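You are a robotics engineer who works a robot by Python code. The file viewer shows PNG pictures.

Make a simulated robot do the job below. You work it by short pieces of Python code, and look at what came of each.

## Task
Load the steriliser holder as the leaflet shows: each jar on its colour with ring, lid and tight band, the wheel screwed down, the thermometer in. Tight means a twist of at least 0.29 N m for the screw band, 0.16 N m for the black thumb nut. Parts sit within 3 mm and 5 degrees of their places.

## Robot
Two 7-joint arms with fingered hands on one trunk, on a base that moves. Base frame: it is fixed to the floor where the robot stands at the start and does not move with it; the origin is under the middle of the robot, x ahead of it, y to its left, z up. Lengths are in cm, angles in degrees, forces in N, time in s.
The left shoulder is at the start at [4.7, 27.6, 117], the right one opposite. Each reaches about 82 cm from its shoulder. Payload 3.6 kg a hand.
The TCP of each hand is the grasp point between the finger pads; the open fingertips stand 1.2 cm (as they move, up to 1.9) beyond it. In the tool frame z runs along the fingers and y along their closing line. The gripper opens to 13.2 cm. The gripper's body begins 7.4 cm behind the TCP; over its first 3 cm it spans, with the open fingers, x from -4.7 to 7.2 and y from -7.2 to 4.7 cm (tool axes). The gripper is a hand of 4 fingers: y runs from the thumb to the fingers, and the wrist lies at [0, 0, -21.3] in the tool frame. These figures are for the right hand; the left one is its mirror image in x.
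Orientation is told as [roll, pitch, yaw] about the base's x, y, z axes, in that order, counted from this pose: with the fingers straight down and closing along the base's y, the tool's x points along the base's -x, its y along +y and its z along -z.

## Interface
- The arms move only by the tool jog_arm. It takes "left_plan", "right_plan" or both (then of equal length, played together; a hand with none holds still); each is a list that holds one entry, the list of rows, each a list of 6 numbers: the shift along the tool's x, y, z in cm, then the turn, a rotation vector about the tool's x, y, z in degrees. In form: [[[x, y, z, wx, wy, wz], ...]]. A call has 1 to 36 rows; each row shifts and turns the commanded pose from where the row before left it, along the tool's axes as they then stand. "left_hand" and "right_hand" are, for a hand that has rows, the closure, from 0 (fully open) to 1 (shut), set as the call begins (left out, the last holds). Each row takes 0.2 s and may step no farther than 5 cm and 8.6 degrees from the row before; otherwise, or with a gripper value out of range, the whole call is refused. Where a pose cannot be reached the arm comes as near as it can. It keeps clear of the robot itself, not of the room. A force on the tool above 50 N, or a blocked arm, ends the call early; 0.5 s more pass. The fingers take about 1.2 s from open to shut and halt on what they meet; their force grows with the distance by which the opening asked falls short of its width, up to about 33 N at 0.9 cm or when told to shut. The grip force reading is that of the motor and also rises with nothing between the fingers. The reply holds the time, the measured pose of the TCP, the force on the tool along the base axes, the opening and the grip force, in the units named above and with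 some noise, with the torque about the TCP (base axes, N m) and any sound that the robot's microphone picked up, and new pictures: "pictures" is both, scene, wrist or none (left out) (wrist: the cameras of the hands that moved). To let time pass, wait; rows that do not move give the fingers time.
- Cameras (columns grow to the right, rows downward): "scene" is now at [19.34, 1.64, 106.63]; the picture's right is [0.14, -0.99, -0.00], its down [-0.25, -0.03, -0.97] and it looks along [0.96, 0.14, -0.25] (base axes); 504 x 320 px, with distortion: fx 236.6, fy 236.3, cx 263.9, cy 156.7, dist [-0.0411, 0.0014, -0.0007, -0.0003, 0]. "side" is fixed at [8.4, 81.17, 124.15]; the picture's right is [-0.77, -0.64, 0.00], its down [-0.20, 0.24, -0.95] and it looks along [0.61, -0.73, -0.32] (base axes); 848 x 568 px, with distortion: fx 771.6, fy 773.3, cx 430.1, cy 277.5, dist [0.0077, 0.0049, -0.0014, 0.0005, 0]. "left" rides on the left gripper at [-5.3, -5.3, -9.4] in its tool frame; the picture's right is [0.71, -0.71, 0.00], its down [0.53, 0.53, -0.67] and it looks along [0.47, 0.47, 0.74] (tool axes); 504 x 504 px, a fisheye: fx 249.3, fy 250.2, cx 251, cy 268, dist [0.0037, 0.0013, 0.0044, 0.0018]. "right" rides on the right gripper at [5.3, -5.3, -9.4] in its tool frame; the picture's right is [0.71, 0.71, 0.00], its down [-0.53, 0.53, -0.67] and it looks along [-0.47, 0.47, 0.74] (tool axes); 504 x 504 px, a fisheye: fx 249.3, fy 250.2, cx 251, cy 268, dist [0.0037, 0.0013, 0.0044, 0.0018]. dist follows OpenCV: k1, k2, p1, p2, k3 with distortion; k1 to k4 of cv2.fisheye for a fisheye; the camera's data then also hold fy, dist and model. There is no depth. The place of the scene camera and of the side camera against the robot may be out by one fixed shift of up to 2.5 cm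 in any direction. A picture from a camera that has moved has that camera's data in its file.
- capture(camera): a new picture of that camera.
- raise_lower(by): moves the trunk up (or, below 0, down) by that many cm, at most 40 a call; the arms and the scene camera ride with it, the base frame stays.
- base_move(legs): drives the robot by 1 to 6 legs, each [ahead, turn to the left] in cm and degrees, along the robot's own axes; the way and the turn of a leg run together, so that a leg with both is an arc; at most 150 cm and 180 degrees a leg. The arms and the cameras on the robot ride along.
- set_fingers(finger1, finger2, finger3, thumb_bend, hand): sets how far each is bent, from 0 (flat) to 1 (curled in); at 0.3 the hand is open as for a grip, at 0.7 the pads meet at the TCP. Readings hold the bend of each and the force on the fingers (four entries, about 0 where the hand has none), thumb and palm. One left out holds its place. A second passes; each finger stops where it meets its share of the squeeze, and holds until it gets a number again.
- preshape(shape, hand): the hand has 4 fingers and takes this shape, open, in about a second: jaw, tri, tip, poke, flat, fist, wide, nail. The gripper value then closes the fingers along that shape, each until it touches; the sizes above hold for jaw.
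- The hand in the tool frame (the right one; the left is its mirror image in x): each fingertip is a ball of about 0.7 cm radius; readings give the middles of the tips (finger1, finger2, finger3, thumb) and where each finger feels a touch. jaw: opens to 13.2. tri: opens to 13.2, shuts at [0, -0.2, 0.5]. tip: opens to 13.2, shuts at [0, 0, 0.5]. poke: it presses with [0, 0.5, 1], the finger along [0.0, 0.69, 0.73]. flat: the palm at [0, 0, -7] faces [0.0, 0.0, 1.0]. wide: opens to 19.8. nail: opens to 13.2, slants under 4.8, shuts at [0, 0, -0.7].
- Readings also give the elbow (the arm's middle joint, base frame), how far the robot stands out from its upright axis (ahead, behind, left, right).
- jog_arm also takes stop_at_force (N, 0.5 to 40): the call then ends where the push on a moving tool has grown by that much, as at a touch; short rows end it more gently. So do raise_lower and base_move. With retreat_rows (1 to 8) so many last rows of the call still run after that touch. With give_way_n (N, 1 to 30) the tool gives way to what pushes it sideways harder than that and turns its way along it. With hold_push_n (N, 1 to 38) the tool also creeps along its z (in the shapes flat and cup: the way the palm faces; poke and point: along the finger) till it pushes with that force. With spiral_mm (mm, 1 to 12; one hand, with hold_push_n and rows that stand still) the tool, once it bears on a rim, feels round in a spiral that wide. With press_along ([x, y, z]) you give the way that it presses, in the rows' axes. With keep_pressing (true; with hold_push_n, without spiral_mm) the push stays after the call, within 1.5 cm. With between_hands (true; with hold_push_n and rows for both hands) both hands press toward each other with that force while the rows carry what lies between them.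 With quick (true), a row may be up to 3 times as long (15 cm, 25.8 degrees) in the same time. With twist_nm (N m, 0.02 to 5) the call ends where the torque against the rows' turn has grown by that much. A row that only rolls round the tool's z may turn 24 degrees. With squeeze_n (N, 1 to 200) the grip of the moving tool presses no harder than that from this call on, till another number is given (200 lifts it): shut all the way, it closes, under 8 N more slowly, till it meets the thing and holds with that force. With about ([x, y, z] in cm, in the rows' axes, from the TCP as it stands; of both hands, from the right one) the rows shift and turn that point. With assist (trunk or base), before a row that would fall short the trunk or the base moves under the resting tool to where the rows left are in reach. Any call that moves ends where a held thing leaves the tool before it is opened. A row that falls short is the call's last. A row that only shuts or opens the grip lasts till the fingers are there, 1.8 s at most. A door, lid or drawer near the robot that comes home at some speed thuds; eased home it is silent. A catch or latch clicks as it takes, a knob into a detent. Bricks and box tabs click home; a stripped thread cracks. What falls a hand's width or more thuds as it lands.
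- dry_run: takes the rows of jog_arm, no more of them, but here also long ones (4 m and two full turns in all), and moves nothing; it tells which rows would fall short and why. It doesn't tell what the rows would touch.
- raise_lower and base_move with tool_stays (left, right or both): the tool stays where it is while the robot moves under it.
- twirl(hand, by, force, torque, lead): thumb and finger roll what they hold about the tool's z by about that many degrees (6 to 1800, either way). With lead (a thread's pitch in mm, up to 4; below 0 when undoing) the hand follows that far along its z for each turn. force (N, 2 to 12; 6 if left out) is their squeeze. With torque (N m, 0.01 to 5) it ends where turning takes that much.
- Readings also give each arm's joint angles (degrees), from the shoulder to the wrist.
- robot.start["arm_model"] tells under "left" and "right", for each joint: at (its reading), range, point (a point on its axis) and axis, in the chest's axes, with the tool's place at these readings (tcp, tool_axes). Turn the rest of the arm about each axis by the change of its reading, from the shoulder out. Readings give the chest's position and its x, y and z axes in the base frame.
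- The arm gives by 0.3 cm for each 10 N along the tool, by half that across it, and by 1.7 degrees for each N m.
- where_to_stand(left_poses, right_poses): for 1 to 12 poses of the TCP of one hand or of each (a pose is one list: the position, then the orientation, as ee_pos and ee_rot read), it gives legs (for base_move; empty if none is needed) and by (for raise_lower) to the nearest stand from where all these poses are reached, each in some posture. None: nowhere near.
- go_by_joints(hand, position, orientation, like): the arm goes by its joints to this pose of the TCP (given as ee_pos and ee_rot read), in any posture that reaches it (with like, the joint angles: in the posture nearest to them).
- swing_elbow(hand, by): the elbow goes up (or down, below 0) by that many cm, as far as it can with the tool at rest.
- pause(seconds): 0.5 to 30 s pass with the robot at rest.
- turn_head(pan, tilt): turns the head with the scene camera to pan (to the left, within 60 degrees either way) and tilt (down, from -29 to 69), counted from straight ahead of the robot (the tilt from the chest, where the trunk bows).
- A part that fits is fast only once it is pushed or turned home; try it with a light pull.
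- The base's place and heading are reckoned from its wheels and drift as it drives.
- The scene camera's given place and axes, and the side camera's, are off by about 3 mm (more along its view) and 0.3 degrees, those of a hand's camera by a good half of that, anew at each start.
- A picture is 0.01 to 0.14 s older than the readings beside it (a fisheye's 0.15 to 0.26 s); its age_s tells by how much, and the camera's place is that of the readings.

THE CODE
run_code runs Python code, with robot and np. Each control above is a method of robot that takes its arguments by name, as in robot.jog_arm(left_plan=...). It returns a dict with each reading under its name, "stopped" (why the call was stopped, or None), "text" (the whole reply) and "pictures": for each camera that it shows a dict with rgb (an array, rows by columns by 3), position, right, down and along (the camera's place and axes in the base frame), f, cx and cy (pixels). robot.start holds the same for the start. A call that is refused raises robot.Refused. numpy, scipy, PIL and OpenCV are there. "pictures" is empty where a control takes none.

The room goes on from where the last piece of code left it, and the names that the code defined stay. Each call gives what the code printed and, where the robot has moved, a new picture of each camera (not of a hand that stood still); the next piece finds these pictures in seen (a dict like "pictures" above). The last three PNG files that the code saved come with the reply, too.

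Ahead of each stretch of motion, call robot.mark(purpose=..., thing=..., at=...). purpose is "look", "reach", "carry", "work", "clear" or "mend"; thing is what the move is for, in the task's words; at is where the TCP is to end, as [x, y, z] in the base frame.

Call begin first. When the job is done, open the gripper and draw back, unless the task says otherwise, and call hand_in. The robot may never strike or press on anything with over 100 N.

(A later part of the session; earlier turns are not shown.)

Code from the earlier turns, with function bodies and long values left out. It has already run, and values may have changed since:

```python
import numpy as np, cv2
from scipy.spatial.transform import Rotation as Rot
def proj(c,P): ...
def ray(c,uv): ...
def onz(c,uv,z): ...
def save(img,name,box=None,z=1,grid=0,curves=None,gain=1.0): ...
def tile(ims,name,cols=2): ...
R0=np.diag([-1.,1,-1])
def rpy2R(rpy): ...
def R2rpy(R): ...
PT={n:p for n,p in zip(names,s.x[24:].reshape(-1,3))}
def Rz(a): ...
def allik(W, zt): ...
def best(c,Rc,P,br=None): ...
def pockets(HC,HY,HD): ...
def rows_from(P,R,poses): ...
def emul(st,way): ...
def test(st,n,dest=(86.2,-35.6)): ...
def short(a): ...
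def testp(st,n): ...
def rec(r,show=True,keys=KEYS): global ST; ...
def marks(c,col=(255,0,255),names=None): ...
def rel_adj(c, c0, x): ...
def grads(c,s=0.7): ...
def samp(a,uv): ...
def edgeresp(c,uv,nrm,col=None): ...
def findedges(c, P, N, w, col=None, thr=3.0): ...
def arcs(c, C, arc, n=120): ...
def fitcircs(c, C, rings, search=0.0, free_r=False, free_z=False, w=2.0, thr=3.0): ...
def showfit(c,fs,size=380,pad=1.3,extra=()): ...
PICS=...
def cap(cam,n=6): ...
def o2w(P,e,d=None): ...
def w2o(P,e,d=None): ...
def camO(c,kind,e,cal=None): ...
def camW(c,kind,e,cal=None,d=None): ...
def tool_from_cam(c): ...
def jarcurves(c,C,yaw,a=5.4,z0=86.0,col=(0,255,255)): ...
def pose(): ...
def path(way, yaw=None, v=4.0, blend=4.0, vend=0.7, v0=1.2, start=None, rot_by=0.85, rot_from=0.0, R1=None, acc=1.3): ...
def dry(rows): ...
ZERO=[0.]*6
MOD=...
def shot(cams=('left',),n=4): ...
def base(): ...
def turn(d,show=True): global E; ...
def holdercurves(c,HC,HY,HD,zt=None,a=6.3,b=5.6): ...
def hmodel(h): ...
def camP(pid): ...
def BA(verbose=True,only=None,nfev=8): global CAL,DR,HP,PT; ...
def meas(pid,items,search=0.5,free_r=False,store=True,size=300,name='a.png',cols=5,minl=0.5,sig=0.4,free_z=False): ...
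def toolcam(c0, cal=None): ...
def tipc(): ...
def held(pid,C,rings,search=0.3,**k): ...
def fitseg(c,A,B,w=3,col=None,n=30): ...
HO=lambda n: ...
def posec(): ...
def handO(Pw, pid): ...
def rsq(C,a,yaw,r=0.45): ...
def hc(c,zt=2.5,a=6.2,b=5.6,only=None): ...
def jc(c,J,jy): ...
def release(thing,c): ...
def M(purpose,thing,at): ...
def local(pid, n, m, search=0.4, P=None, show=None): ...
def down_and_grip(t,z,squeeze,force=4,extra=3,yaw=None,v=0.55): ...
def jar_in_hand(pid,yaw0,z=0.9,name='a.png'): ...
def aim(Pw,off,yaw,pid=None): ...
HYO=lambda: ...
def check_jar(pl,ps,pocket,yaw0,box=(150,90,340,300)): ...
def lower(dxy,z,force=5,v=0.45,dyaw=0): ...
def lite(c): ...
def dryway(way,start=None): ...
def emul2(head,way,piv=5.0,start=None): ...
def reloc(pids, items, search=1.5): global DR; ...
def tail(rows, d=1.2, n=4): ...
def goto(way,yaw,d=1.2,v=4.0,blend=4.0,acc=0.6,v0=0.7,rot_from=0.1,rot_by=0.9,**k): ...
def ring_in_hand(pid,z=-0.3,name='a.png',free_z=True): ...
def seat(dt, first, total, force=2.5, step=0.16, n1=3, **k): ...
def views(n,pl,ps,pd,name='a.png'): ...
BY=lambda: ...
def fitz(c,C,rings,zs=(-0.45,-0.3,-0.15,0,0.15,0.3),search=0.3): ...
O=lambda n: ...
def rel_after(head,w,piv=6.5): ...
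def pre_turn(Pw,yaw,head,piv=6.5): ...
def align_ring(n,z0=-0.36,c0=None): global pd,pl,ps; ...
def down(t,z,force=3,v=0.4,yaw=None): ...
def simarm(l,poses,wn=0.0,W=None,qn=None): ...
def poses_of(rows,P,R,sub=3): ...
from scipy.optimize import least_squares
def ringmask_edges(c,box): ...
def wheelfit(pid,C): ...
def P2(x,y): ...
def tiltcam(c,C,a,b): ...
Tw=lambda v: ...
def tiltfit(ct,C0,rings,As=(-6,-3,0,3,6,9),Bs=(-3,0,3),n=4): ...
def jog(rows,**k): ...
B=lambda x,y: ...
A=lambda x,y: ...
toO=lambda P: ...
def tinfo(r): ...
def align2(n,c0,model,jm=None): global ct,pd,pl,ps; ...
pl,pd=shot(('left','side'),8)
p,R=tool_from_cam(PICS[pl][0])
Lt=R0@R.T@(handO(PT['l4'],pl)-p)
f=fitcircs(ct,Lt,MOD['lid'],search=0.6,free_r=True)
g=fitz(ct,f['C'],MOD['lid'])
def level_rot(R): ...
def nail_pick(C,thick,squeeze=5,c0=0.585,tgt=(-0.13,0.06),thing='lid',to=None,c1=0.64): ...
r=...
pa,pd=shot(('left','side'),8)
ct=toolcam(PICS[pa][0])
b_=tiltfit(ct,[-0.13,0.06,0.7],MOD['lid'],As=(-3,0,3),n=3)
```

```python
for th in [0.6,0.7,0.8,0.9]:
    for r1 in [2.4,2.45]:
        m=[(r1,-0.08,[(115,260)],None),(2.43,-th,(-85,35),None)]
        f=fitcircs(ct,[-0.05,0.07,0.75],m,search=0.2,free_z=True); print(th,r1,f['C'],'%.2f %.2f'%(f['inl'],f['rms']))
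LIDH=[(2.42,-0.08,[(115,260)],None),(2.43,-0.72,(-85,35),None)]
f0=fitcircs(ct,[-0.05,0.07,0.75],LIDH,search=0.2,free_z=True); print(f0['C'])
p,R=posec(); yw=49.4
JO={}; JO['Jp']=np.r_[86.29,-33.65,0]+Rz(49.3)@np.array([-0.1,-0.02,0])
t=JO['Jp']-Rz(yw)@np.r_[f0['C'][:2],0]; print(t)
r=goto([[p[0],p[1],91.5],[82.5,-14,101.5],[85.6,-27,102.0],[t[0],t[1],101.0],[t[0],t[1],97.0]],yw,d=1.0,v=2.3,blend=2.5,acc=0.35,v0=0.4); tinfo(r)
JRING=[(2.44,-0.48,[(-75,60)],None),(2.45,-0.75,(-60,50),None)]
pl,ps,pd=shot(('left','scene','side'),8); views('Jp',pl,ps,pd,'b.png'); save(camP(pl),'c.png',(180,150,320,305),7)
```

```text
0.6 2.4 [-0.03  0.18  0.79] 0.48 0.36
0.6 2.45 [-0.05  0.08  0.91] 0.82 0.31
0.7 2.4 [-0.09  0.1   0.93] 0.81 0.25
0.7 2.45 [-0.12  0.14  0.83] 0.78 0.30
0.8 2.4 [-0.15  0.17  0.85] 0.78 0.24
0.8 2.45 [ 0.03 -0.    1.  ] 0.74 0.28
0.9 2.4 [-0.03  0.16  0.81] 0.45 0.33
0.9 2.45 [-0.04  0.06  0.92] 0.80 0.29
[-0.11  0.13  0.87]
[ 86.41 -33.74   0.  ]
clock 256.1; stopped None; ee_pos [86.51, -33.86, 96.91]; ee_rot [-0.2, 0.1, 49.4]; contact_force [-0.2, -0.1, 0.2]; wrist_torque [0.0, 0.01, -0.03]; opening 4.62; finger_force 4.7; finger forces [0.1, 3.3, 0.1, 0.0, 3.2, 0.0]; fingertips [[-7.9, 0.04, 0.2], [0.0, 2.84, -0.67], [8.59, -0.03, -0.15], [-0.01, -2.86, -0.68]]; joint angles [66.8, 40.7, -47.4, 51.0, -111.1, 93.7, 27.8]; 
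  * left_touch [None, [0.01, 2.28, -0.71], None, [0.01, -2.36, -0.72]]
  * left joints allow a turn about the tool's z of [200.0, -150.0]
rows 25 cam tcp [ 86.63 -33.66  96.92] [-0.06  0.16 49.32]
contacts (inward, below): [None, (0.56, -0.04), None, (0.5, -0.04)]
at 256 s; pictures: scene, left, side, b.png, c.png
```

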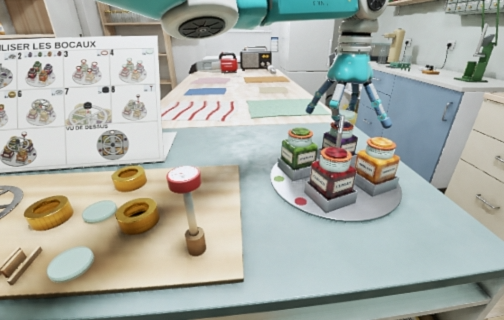

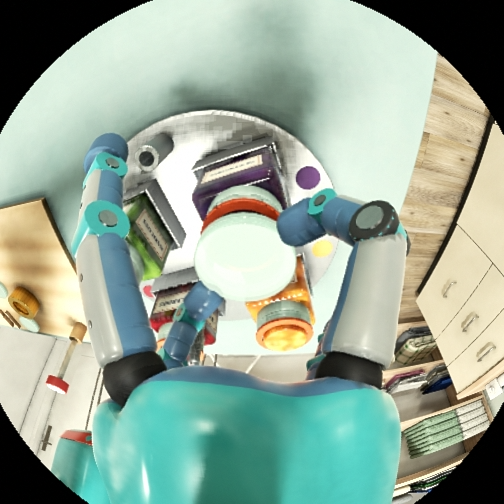

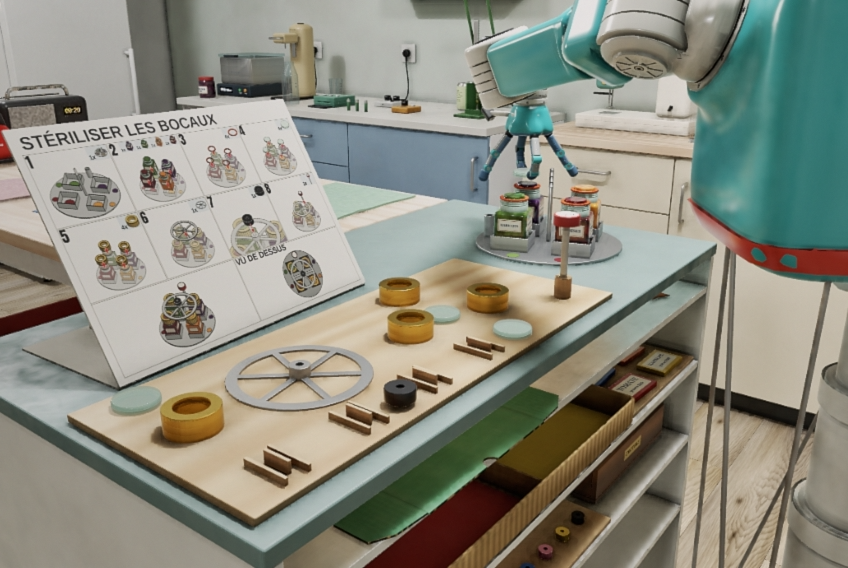

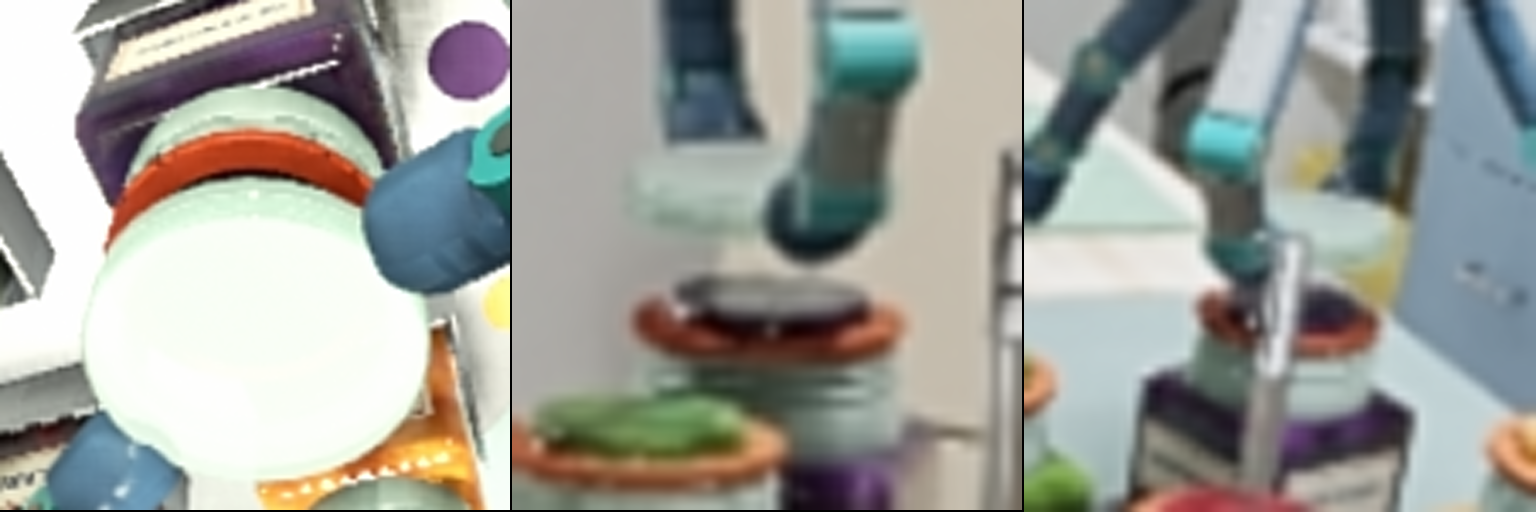

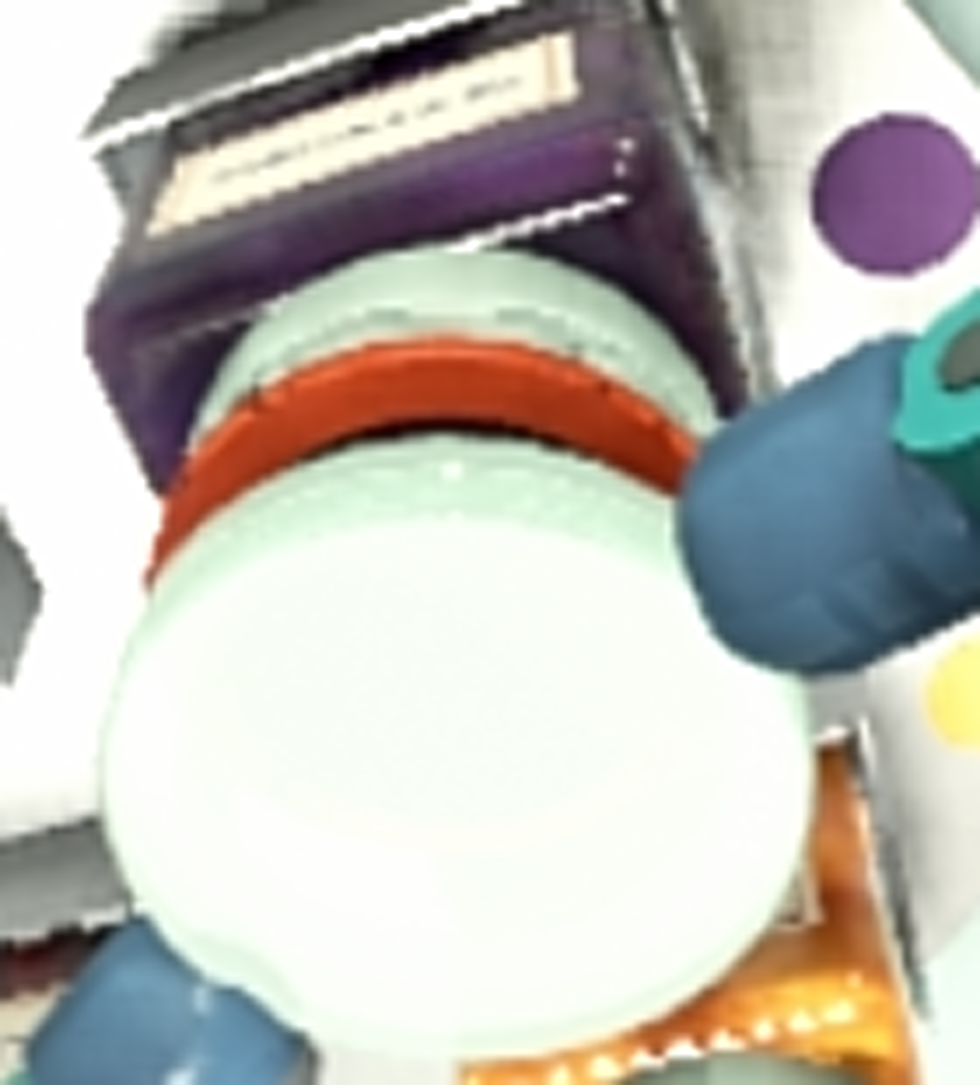

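```python
def jar_from_ring(ct,Jt,arc=(-70,45),zs=(-0.45,-0.3,-0.15,0,0.15)):
    m=[(2.45,-0.72,[arc],None),(2.44,-2.55,[(-45,35)],None)]
    out=[]
    for dz in zs:
        g=fitcircs(ct,np.array(Jt)+[0,0,dz],m[:1],search=0.3); out.append(g); print('  ',g['C'],'%.2f %.2f'%(g['inl'],g['rms']))
    return out
ct=toolcam(PICS[pl][0]); p,R=tool_from_cam(PICS[pl][0])
f=fitcircs(ct,f0['C'],LIDH,search=0.15,free_z=True); print('lid',f['C'],f['inl'])
Tt=lambda n: R0@R.T@(handO(PT[n],pl)-p)
print('model',Tt('Jp')); gs=jar_from_ring(ct,Tt('Jp'))
# registration against the picture in which the ring was being seated
import cv2
def register(pref,pcur,pts,half=9,rng=14):
    a=toolcam(PICS[pref][0]); b=toolcam(PICS[pcur][0]); pa_,Ra=tool_from_cam(PICS[pref][0]); pb_,Rb=tool_from_cam(PICS[pcur][0])
    Mr=R0@Rb.T@Ra@R0.T; t0=R0@Rb.T@(pa_-pb_)
    ga=cv2.cvtColor(a['rgb'].astype(np.float32),cv2.COLOR_RGB2GRAY); gb=cv2.cvtColor(b['rgb'].astype(np.float32),cv2.COLOR_RGB2GRAY)
    U=[];X=[]
    for P in pts:
        u=proj(a,P); v=proj(b,Mr@P+t0)
        T=cv2.getRectSubPix(ga,(2*half+1,2*half+1),(float(u[0]),float(u[1]))); W=cv2.getRectSubPix(gb,(2*(half+rng)+1,)*2,(float(v[0]),float(v[1])))
        T=cv2.resize(T,None,fx=4,fy=4,interpolation=cv2.INTER_CUBIC); W=cv2.resize(W,None,fx=4,fy=4,interpolation=cv2.INTER_CUBIC)
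        s=cv2.matchTemplate(W,T,cv2.TM_CCOEFF_NORMED); _,mx,_,loc=cv2.minMaxLoc(s)
        if mx>0.8: U.append(v+np.array(loc)/4-rng); X.append(P)
    U=np.array(U); X=np.array(X)
    fn=lambda x: np.r_[np.concatenate([proj(b,Rot.from_rotvec(x[3:],degrees=True).as_matrix()@Mr@P+x[:3])-u for P,u in zip(X,U)]),x[3:]*2.0]
    s=least_squares(fn,np.r_[t0,0,0,0],loss='soft_l1',f_scale=0.4); print('n',len(U),'t0',t0,'t',s.x,'rms',np.sqrt(np.mean(s.fun**2)))
    return lambda P: Rot.from_rotvec(s.x[3:],degrees=True).as_matrix()@Mr@np.array(P)+s.x[:3]
print([k for k in PICS if k.startswith('left')][-12:])
```

```text
lid [-0.1   0.08  0.92] 0.7528089887640449
model [-0.24  0.26 -0.99]
   [-0.21  0.37 -1.44] 0.72 0.15
   [-0.16  0.32 -1.29] 0.74 0.15
   [-0.11  0.27 -1.14] 0.74 0.15
   [-0.06  0.21 -0.99] 0.82 0.25
   [-0.01  0.16 -0.84] 0.82 0.28
['left69', 'left70', 'left71', 'left72', 'left73', 'left74', 'left75', 'left76', 'left77', 'left78', 'left79', 'left80']
at 256 s; pictures: none, as the robot has not moved
```

```python
for k in ['left70','left71','left72','left73','left74','left75','left76']:
    print(k,np.round(tool_from_cam(PICS[k][0])[0],2))
def feats(pref,Jc,uvz):
    a=toolcam(PICS[pref][0]); return [onz(a,(u,v),Jc[2]+z-95.93) for u,v,z in uvz]
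uvz=[(147,157,90.6),(307,176,86.75),(323,246,86.75),(284,335,95.9),(207,177,91.5),(235,168,91.5),(262,160,91.5),(194,169,89.0),(273,138,89.0),(160,230,91),(272,288,91),(292,282,91),(172,247,89),(245,184,93.3),(199,196,93)]
ref=[k for k in PICS if k.startswith('left') and np.linalg.norm(tool_from_cam(PICS[k][0])[0]-[86.5,-33.89,97.03])<0.25][0]; print(ref)
Jref=np.array([-0.06,0.2,-1.29])
T=register(ref,pl,feats(ref,Jref,uvz)); print('jar now',T(Jref),'lid',f['C'],'move',T(Jref)-f['C'])
```

```text
left70 [78.97 -1.07 88.43]
left71 [79.05 -0.72 88.46]
left72 [ 82.42 -12.71 101.74]
left73 [ 86.5  -33.89  97.03]
left74 [ 86.27 -33.64  96.05]
left75 [ 86.35 -33.59  95.24]
left76 [ 86.29 -33.67  95.13]
left73
n 12 t0 [-0.26 -0.05  0.11] t [-0.17  0.1  -0.    0.02 -0.04 -0.15] rms 0.6843354636230679
jar now [-0.22  0.3  -1.29] lid [-0.1   0.08  0.92] move [-0.13  0.22 -2.22]
at 256 s; pictures: none, as the robot has not moved
```

```python
p,R=posec(); dn=R.T@np.array([0,0,-1.])
def seat2(dt,h,force=2.0,fast=0.33,slow=0.15,margin=0.75,extra=0.25,**k):
    # dt: level correction; h: expected descent to the seat
    p,R=posec(); dn=R.T@np.array([0,0,-1.]); d=R0@np.r_[dt[:2],0]; h1=h-margin
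    n=max(int(np.ceil(h1/fast)),2); w=np.r_[[0.5,0.5],np.zeros(n-2)] if n<4 else np.r_[[0.4,0.4,0.2],np.zeros(n-3)]
    rows=[[float(v) for v in np.r_[d*x+dn*h1/n,0,0,0]] for x in w]
    m=int(np.ceil((margin+extra)/slow)); rows+=[[float(v) for v in np.r_[dn*(margin+extra)/m,0,0,0]]]*m
    r=jog(rows,stop_at_force=force,**k); q,R2=posec(); print('cam tcp',q,R2rpy(R2),'moved (tool level)',R0@R.T@(q-p),'expected',h); tinfo(r); return r
r=seat2([-0.09,0.17],1.85)
pl,ps,pd=shot(('left','scene','side'),8); views('Jp',pl,ps,pd,'b.png')
ct=toolcam(PICS[pl][0]); f=fitcircs(ct,f0['C'],LIDH,search=0.15,free_z=True); T=register(ref,pl,feats(ref,Jref,uvz)); print('jar now',T(Jref),'lid',f['C'],'move',T(Jref)-f['C'])
```

```text
clock 258.9; stopped stopped in row 11 (left hand): the force on the tool changed by as much as was asked; the commanded pose now lies on the row's line, as far along as the tool got; ee_pos [86.49, -33.72, 95.3]; ee_rot [-0.2, 0.0, 49.3]; contact_force [-0.4, -0.7, -0.8]; wrist_torque [0.01, 0.0, 0.01]; opening 4.61; finger_force 5.1; finger forces [0.0, 3.4, 0.0, 0.0, 3.2, 0.1]; fingertips [[-7.9, 0.04, 0.2], [0.0, 2.84, -0.67], [8.59, -0.03, -0.15], [-0.01, -2.86, -0.68]]; joint angles [65.5, 40.2, -47.9, 50.9, -111.4, 92.1, 27.8]; 
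  * left_touch [None, [-0.03, 2.3, -0.73], None, [0.05, -2.27, -0.61]]
  * left joints allow a turn about the tool's z of [200.0, -150.0]
  * stopped in row 11 (left hand) the force on the tool changed by as much as was asked; the commanded pose now lies on the row's line, as far along as the tool got
cam tcp [ 86.43 -33.63  95.2 ] [-0.1   0.04 49.38] moved (tool level) [-0.1   0.18 -1.72] expected 1.85
contacts (inward, below): [None, (0.54, -0.06), None, (0.59, 0.07)]
n 14 t0 [-0.16 -0.23  1.83] t [-0.06 -0.14  1.73  0.17  0.3   0.17] rms 2.8961310447291004
jar now [-0.13  0.06  0.44] lid [-0.16  0.13  0.88] move [ 0.03 -0.07 -0.44]
at 259 s; pictures: scene, left, side, b.png
```

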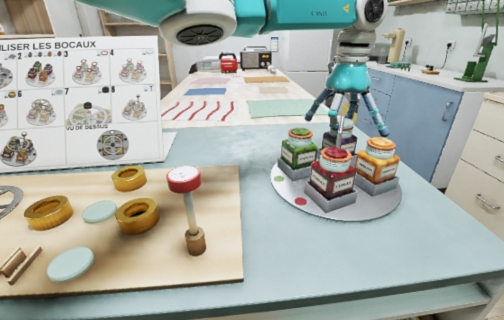

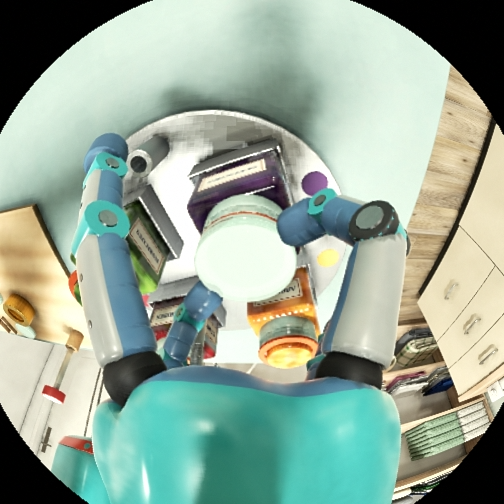

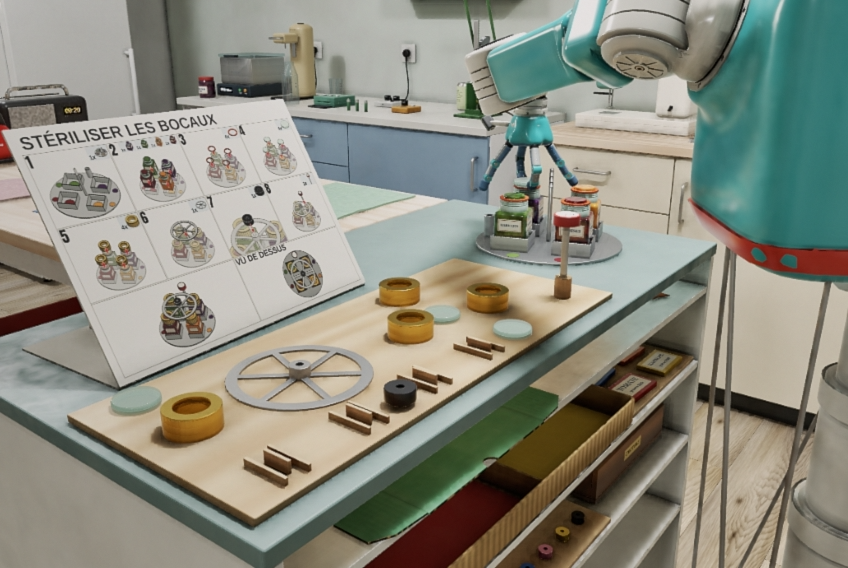

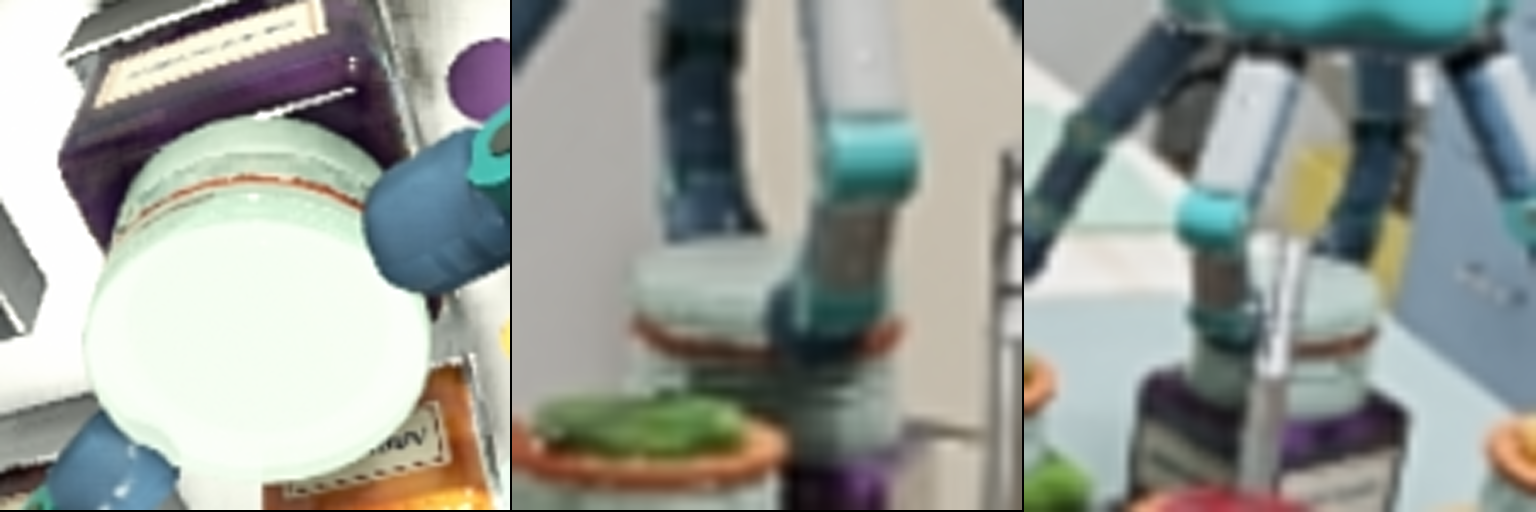

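```python
r=release('lid',0.585)
pl,ps,pd=shot(('left','scene','side'),8); views('Jp',pl,ps,pd,'b.png')
ct=toolcam(PICS[pl][0]); save(camP(pl),'c.png',(40,100,440,400),3.4,grid=20)
```

```text
opened 260.4 5.35 [0.1, 0.1, 0.0, 0.0, 0.1, 0.0] [-0.3, -0.1, -0.2] [[-9.55, 0.0, -0.85], [-0.03, 3.25, -0.43], [9.62, -0.08, -0.89], [0.02, -3.37, -0.3]]
at 260 s; pictures: scene, left, side, b.png, c.png
```

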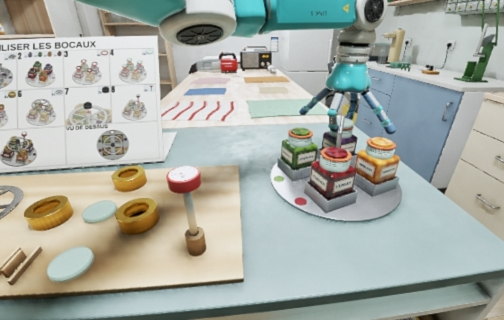

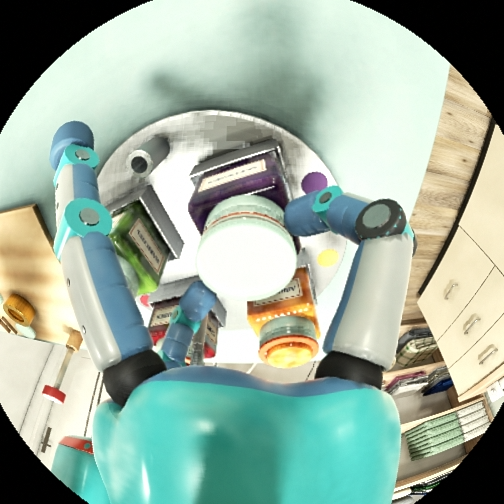

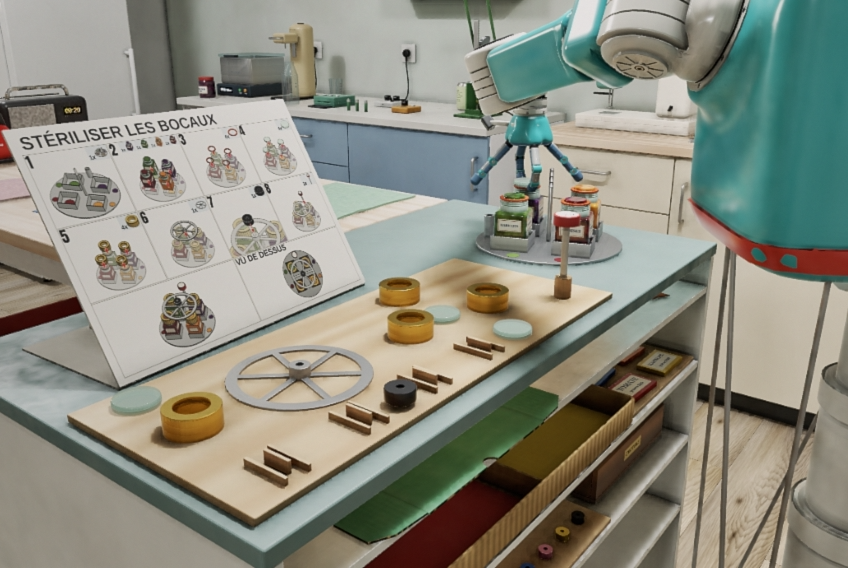

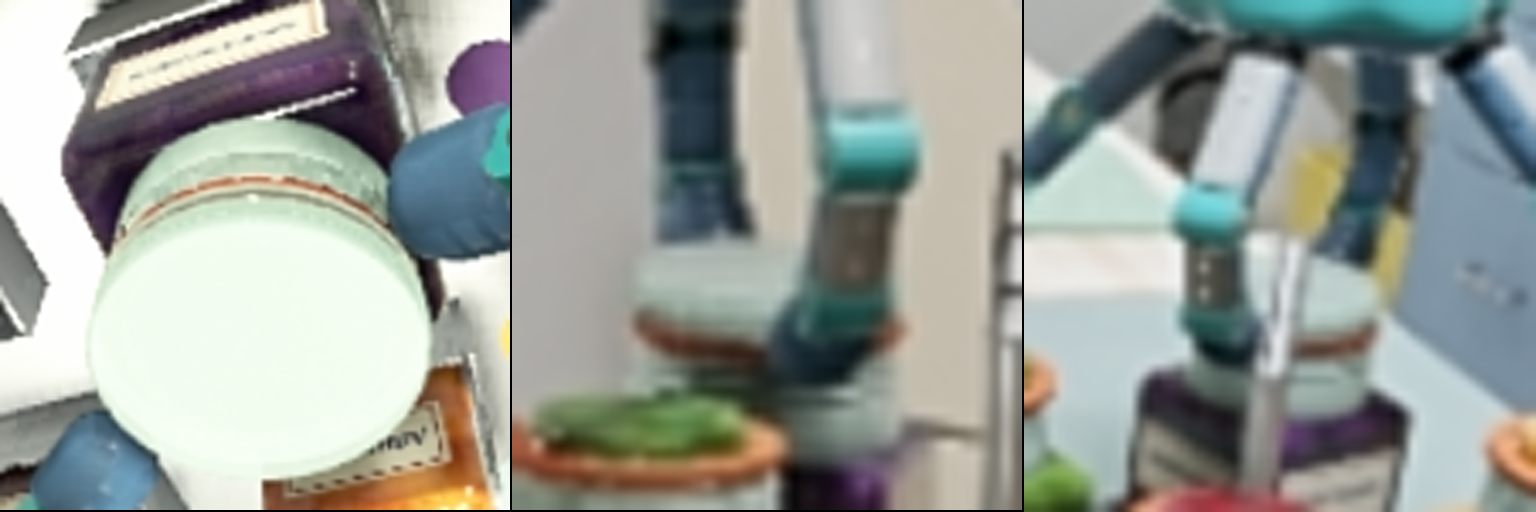

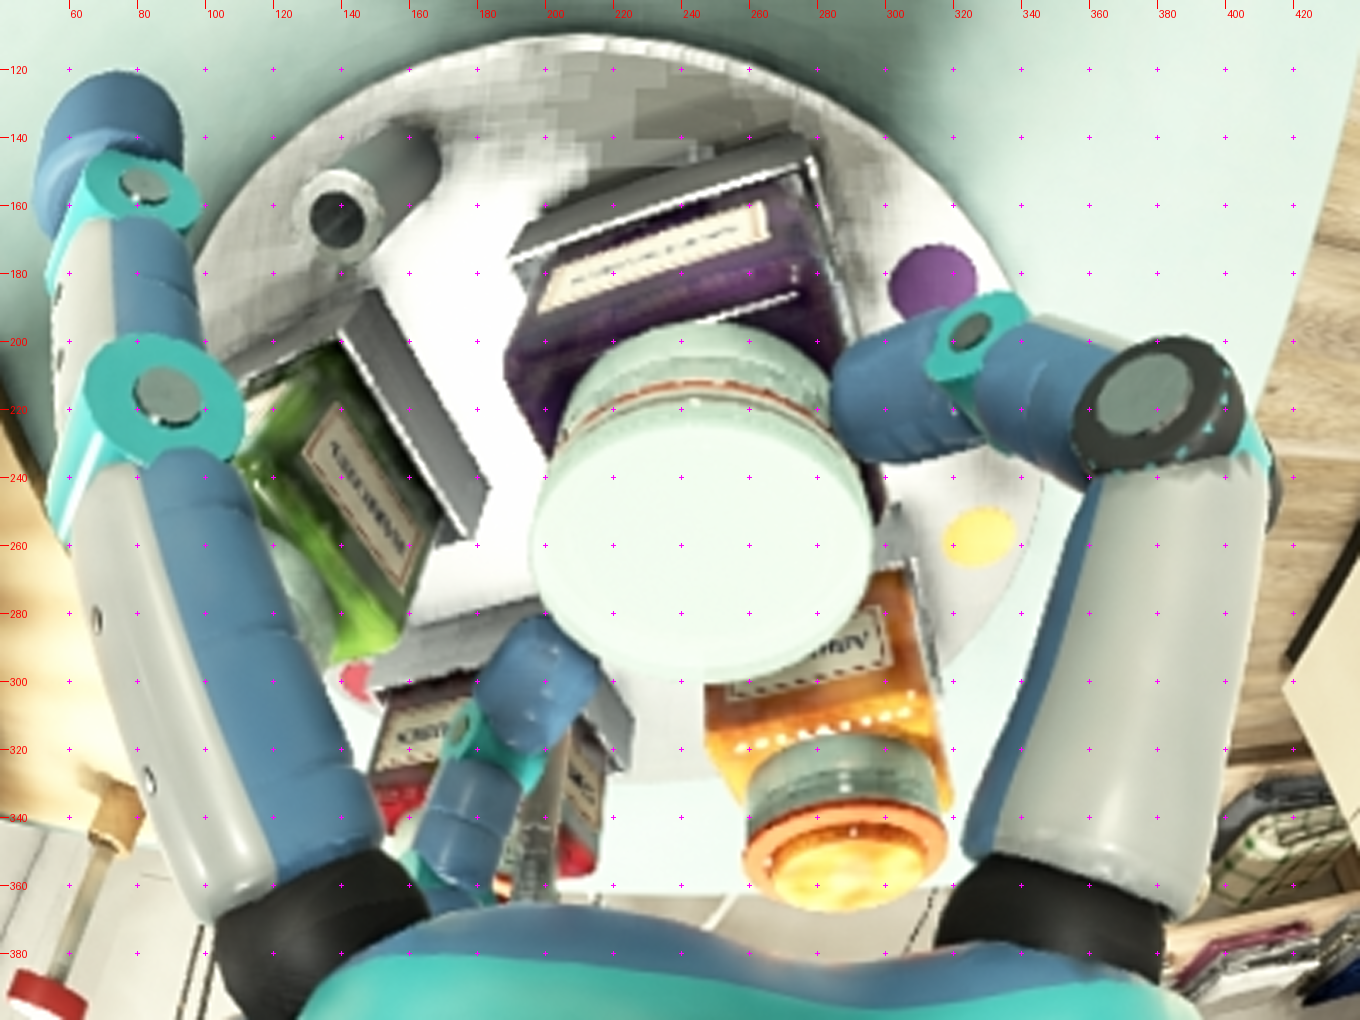

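```python
def onplane(c,uv,ax,val):
    d=ray(c,uv); d=np.array(d).ravel(); s=(val-c['position'][ax])/d[ax]; return c['position']+s*d
print('thumb pins',onplane(ct,(325,197),0,0.8),onplane(ct,(376,215),0,0.9))
print('f1 pins',onplane(ct,(82,154),1,-0.8),onplane(ct,(89,216),1,-0.9))
cg=toolcam(PICS[pa][0]); print('gripping thumb',onplane(cg,(319,201),0,0.8),onplane(cg,(371,217),0,0.9),'f1',onplane(cg,(111,163),1,-0.8),onplane(cg,(106,217),1,-0.9))
def seg(pts,n=8):
    pts=np.array(pts,float); return np.vstack([np.linspace(a,b,n) for a,b in zip(pts[:-1],pts[1:])])
def hand_pts(yaw,tcp,prof_p,prof_s):
    out=[]
    for k,prof in [(0,prof_s),(90,prof_p),(180,prof_s),(270,prof_p)]:
        a=np.radians(yaw+k); q=seg(prof); out.append(np.c_[tcp[0]+q[:,0]*np.cos(a),tcp[1]+q[:,0]*np.sin(a),tcp[2]+q[:,1]])
    return np.vstack(out)
def d_cyl(P,c,r,top):
    dr=np.hypot(P[:,0]-c[0],P[:,1]-c[1])-r; dz=P[:,2]-top
    return np.where((dr>0)&(dz>0),np.hypot(dr,dz),np.maximum(dr,dz))
def d_box(P,c,hx,hy,top,yaw=3.25):
    q=(P-np.r_[c[:2],0])@Rz(yaw); d=np.c_[abs(q[:,0])-hx,abs(q[:,1])-hy,P[:,2]-top]
    return np.linalg.norm(np.maximum(d,0),axis=1)+np.minimum(d.max(1),0)
PT['hub']=np.array([70.03,32.86,88.5])
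def obst(P,skip=()):
    o={}
    for b in ['bA','bB','bC','bD']: o[b]=d_cyl(P,PT[b],2.87,89.38)
    for b in ['l1','l2','l3']: o[b]=d_cyl(P,PT[b],2.46,87.65)
    for b in ['r1','r2','r3','r4']: o[b]=np.minimum(d_box(P,PT[b],2.75,1.45,87.72),d_box(P,PT[b],1.9,0.3,88.3))
    o['nut']=d_cyl(P,PT['nut'],1.55,88.9); o['hub']=d_cyl(P,PT['hub'],1.15,88.5); o['wheel']=d_cyl(P,PT['hub'],7.9,87.28); o['therm']=d_cyl(P,PT['therm'],1.8,98.9)
    return {k:v.min()-0.88 for k,v in o.items() if k not in skip}
```

```text
thumb pins [ 0.8  -4.91  1.76] [ 0.9  -5.94  4.32]
f1 pins [ 8.11 -0.8   2.55] [ 6.36 -0.9   4.75]
gripping thumb [ 0.8  -4.65  1.73] [ 0.9  -5.8   4.27] f1 [ 7.18 -0.8   1.94] [ 5.98 -0.9   4.4 ]
at 260 s; pictures: none, as the robot has not moved
```

```python
PP=[(3.3,0.5),(4.9,1.75),(5.95,4.3),(4.2,8)]; PS=[(9.6,0.9),(8.1,2.55),(6.35,4.75),(4.2,8)]; PS2=[(9.0,0.6),(7.7,2.3),(6.2,4.6),(4.2,8)]
for n in ['l2','l3','l1']:
    res_=[]
    for y in range(0,180,2):
        P=np.vstack([hand_pts(y,np.r_[PT[n][:2],86.87],PP,PS),hand_pts(y,np.r_[PT[n][:2],86.87],PP,PS2)]); o=obst(P,(n,)); k=min(o,key=o.get); res_.append((y,round(o[k],2),k))
    print(n,[x for x in res_ if x[1]>0.0])
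yw=43.3; t=aim(PT['l2'],[-0.13,0.06],yw); to=aim(PT['Jo'],[-0.12,0.1],50.5); p,R=posec()
print(dryway([[p[0],p[1],102.3,49.4],[84,-22,102.3,48],[t[0],t[1],95,yw],[t[0],t[1],86.7,yw],[t[0],t[1],94,yw],[74,-12,102,46],[to[0],to[1],102,50.5],[to[0],to[1],95,50.5]]))
```

```text
l2 [(38, np.float64(0.09), 'bB'), (40, np.float64(0.27), 'bB'), (42, np.float64(0.4), 'bD'), (44, np.float64(0.15), 'bD'), (128, np.float64(0.21), 'bB'), (130, np.float64(0.41), 'r4'), (132, np.float64(0.12), 'r4')]
l3 [(30, np.float64(0.19), 'l2'), (32, np.float64(0.11), 'bB'), (56, np.float64(0.07), 'bB'), (58, np.float64(0.31), 'bB'), (60, np.float64(0.57), 'bB'), (62, np.float64(0.55), 'r4'), (64, np.float64(0.32), 'r4'), (66, np.float64(0.07), 'r4'), (116, np.float64(0.02), 'r4'), (118, np.float64(0.29), 'r4'), (120, np.float64(0.3), 'bD'), (168, np.float64(0.04), 'bD'), (170, np.float64(0.05), 'l2')]
l1 [(34, np.float64(0.23), 'bA'), (36, np.float64(0.49), 'bA'), (38, np.float64(0.31), 'wheel'), (40, np.float64(0.09), 'wheel'), (112, np.float64(0.05), 'bA'), (114, np.float64(0.17), 'bA'), (116, np.float64(0.29), 'bA'), (118, np.float64(0.42), 'bA'), (120, np.float64(0.57), 'bA'), (122, np.float64(0.71), 'bA'), (124, np.float64(0.87), 'bA'), (126, np.float64(1.03), 'bA'), (128, np.float64(1.2), 'bA'), (130, np.float64(1.37), 'bA'), (132, np.float64(1.54), 'bA'), (134, np.float64(1.72), 'bA'), (136, np.float64(1.9), 'bA'), (138, np.float64(2.08), 'bA'), (140, np.float64(2.26), 'bA'), (142, np.float64(2.42), 'bA'), (144, np.float64(2.18), 'bA'), (146, np.float64(1.93), 'bA'), (148, np.float64(1.67), 'bA'), (150, np.float64(1.41), 'bA'), (152, np.float64(1.15), 'bA'), (154, np.float64(0.89), 'bA'), (156, np.float64(0.63), 'bA'), (158, np.float64(0.36), 'bA'), (160, np.float64(0.1), 'bA')]
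None
at 260 s; pictures: scene, side
```

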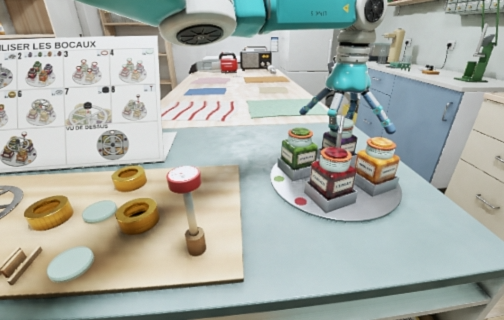

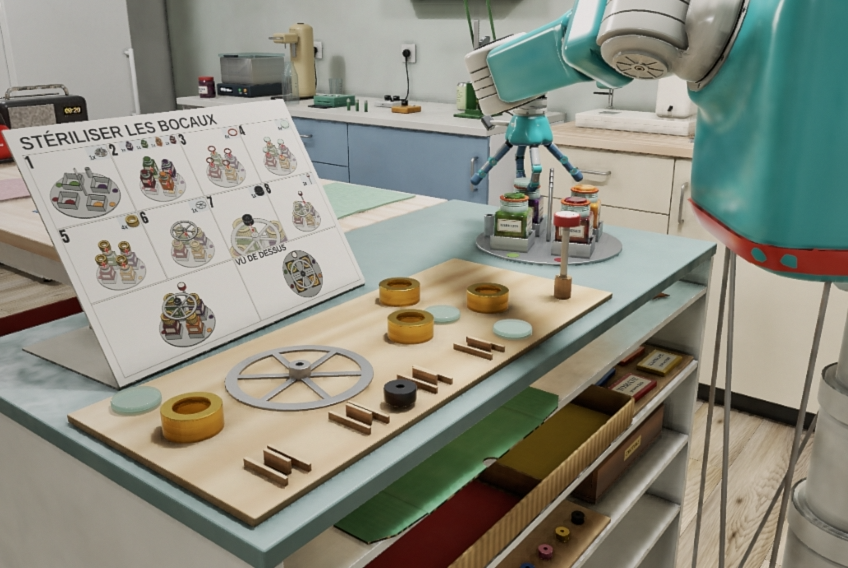

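```python
yw=42.6; t=aim(PT['l2'],[-0.13,0.06],yw)
M('reach','lid',[t[0],t[1],86.9])
r=goto([[p[0],p[1],102.5],[84,-22,102.5],[t[0]+1.5,t[1]-4,96.5],[t[0],t[1],93.5],[t[0],t[1],90.4]],yw,d=0.9,v=4.0,blend=2.5,acc=0.6,v0=0.6,rot_from=0.3)
def look_lid(n,others=()):
    global pl,ps,pd,ct
    pl,ps,pd=shot(('left','scene','side'),8); ct=toolcam(PICS[pl][0]); p,R=tool_from_cam(PICS[pl][0])
    Tt=lambda n: R0@R.T@(handO(PT[n],pl)-p)
    f=fitcircs(ct,Tt(n),MOD['lid'],search=0.6,free_r=True); g=fitz(ct,f['C'],MOD['lid']); print('model',Tt(n),'fit',f['C'],f['r'],'%.2f'%f['inl'],'free z',g['C'],'%.2f'%g['inl']); fs=[f]
    for k in others:
        h=fitcircs(ct,Tt(k),MOD['band'],search=0.5); print(k,Tt(k),h['C'],'%.2f'%h['inl']); fs.append(h)
    showfit(ct,fs,900,1.15).save('b.png'); return f,g,fs[1:]
f,g,hs=look_lid('l2',['bB','bC','bD'])
```

```text
clock 265.6; stopped None; ee_pos [68.83, 10.07, 90.54]; ee_rot [0.4, 0.0, 43.0]; contact_force [-0.6, -0.3, -0.2]; wrist_torque [-0.02, 0.02, 0.01]; opening 5.39; finger_force 0.1; finger forces [0.0, 0.1, 0.1, 0.1, 0.0, 0.0]; fingertips [[-9.61, 0.08, -0.95], [-0.03, 3.25, -0.43], [9.62, -0.08, -0.89], [0.02, -3.37, -0.3]]; joint angles [-4.3, 124.2, -53.0, 138.7, -110.2, 27.6, 46.5]; 
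  * left joints allow a turn about the tool's z of [280.0, -130.0]
rows 24 cam tcp [69.01 10.14 90.66] [ 0.29  0.04 42.96]
model [ 0.04 -0.15 -3.06] fit [ 0.06 -0.15 -3.06] [2.48 2.49] 0.89 free z [ 0.15 -0.26 -2.85] 0.89
bB [ 4.15  5.77 -1.34] [ 4.2   5.8  -1.34] 0.79
bC [ 5.67 -6.9  -1.26] [ 5.72 -6.88 -1.26] 0.82
bD [-6.31 -4.17 -1.3 ] [-6.31 -4.19 -1.3 ] 0.49
at 266 s; pictures: scene, left, side, b.png
```

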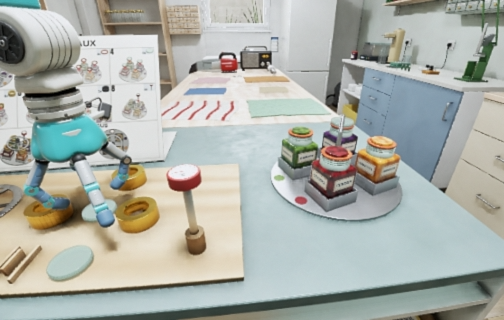

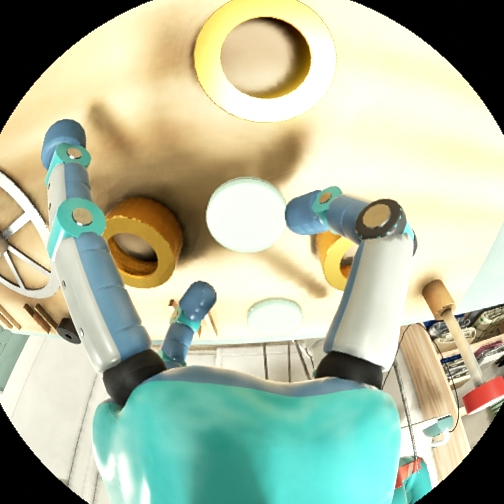

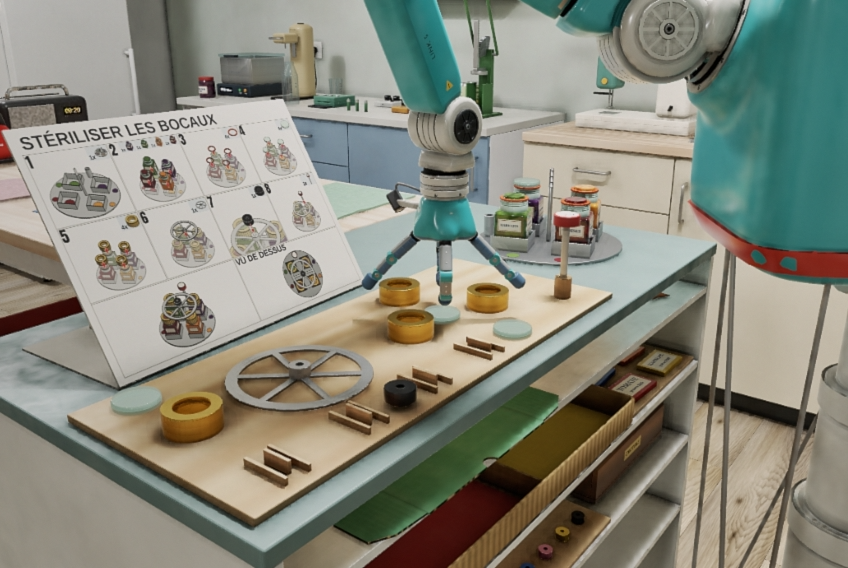

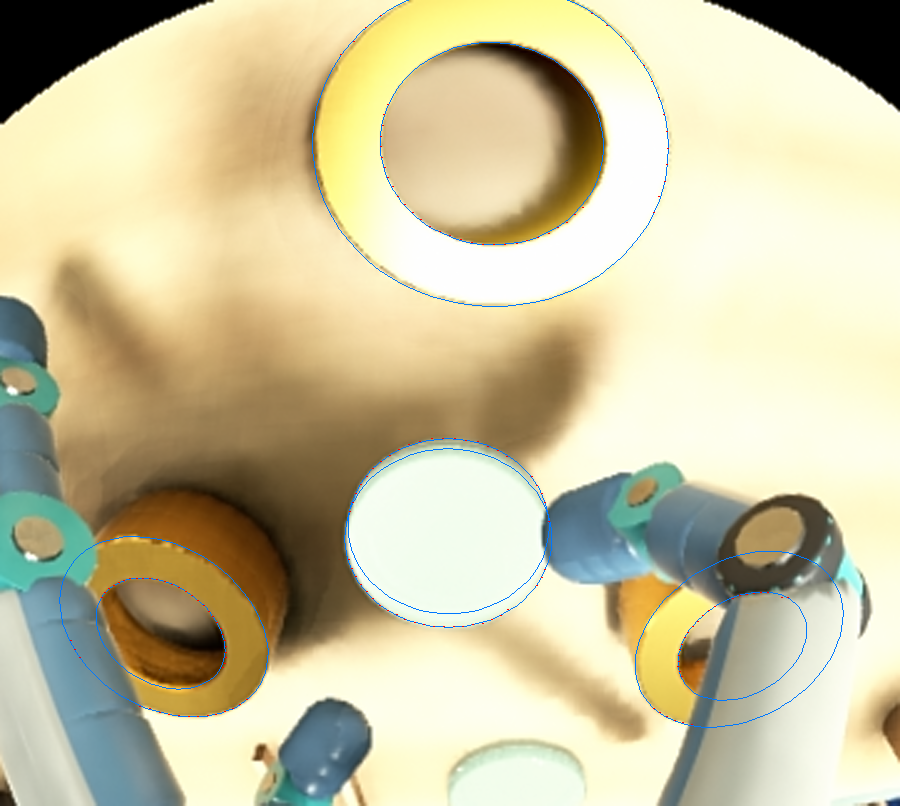

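```python
p,R=posec(); to=aim(PT['Jo'],[-0.12,0.1],50.5)
a=dryway([[p[0]+0.3,p[1],86.7,yw],[p[0]+0.3,p[1],93,yw],[75,-10,102,46],[to[0],to[1],102,50.5],[to[0],to[1],95,50.5]]); print(a)
if a is None:
    r=nail_pick([0.08,-0.18,-3.0],0.78,c0=None)
    if 3.6<r['left_opening']<4.8:
        M('carry','lid',[to[0],to[1],95.3])
        r=jog([[0,0,-0.4,0,0,0],[0,0,-0.8,0,0,0],[0,0,-0.6,0,0,0]]); print(posec()[0]); tinfo(r)
    pa,pd=shot(('left','side'),8); ct=toolcam(PICS[pa][0]); f0=fitcircs(ct,[-0.12,0.1,0.88],LIDH,search=0.2,free_z=True); print(f0['C'],f0['inl'])
    tile([showfit(ct,f0,700,1.5),save(camP(pd),None,(390,270,500,350),8.7)],'b.png',2)
```

```text
None
touch at 87.30489971141989 after 3.35569569482648 expected 3.4000000000000004 5.4
contacts (inward, below): [None, (0.36, 0.85), None, (0.19, 0.9)]
[69.3  10.05 87.08] 4.69
contacts (inward, below): [None, (0.52, 0.09), None, (0.6, 0.13)]
[69.31 10.13 87.13] 4.11 [1.3, 3.9, 2.6, 0.0, 4.1, 0.0]
contacts (inward, below): [(0.02, 0.56), (0.56, 0.23), (-0.06, 0.47), (0.47, 0.13)]
clock 273.1; stopped None; ee_pos [69.37, 10.07, 88.64]; ee_rot [-0.1, -0.4, 43.0]; contact_force [0.1, 0.4, -0.2]; wrist_torque [-0.02, -0.02, 0.03]; opening 3.97; finger_force 5.2; finger forces [0.1, 4.3, 0.0, 0.0, 4.6, 0.1]; fingertips [[-7.91, -0.01, 0.23], [-0.05, 2.84, -0.61], [8.2, -0.09, 0.11], [0.03, -2.78, -0.6]]; joint angles [-4.7, 119.2, -53.0, 136.6, -115.4, 30.1, 49.6]; 
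  * left_touch [None, [-0.28, 2.41, -0.18], None, [0.09, -2.27, -0.22]]
  * left joints allow a turn about the tool's z of [280.0, -120.0]
[69.38 10.23 88.66]
contacts (inward, below): [None, (0.43, 0.43), None, (0.51, 0.38)]
[ 0.11 -0.09  0.87] 0.38202247191011235
at 273 s; pictures: scene, left, side, b.png
```

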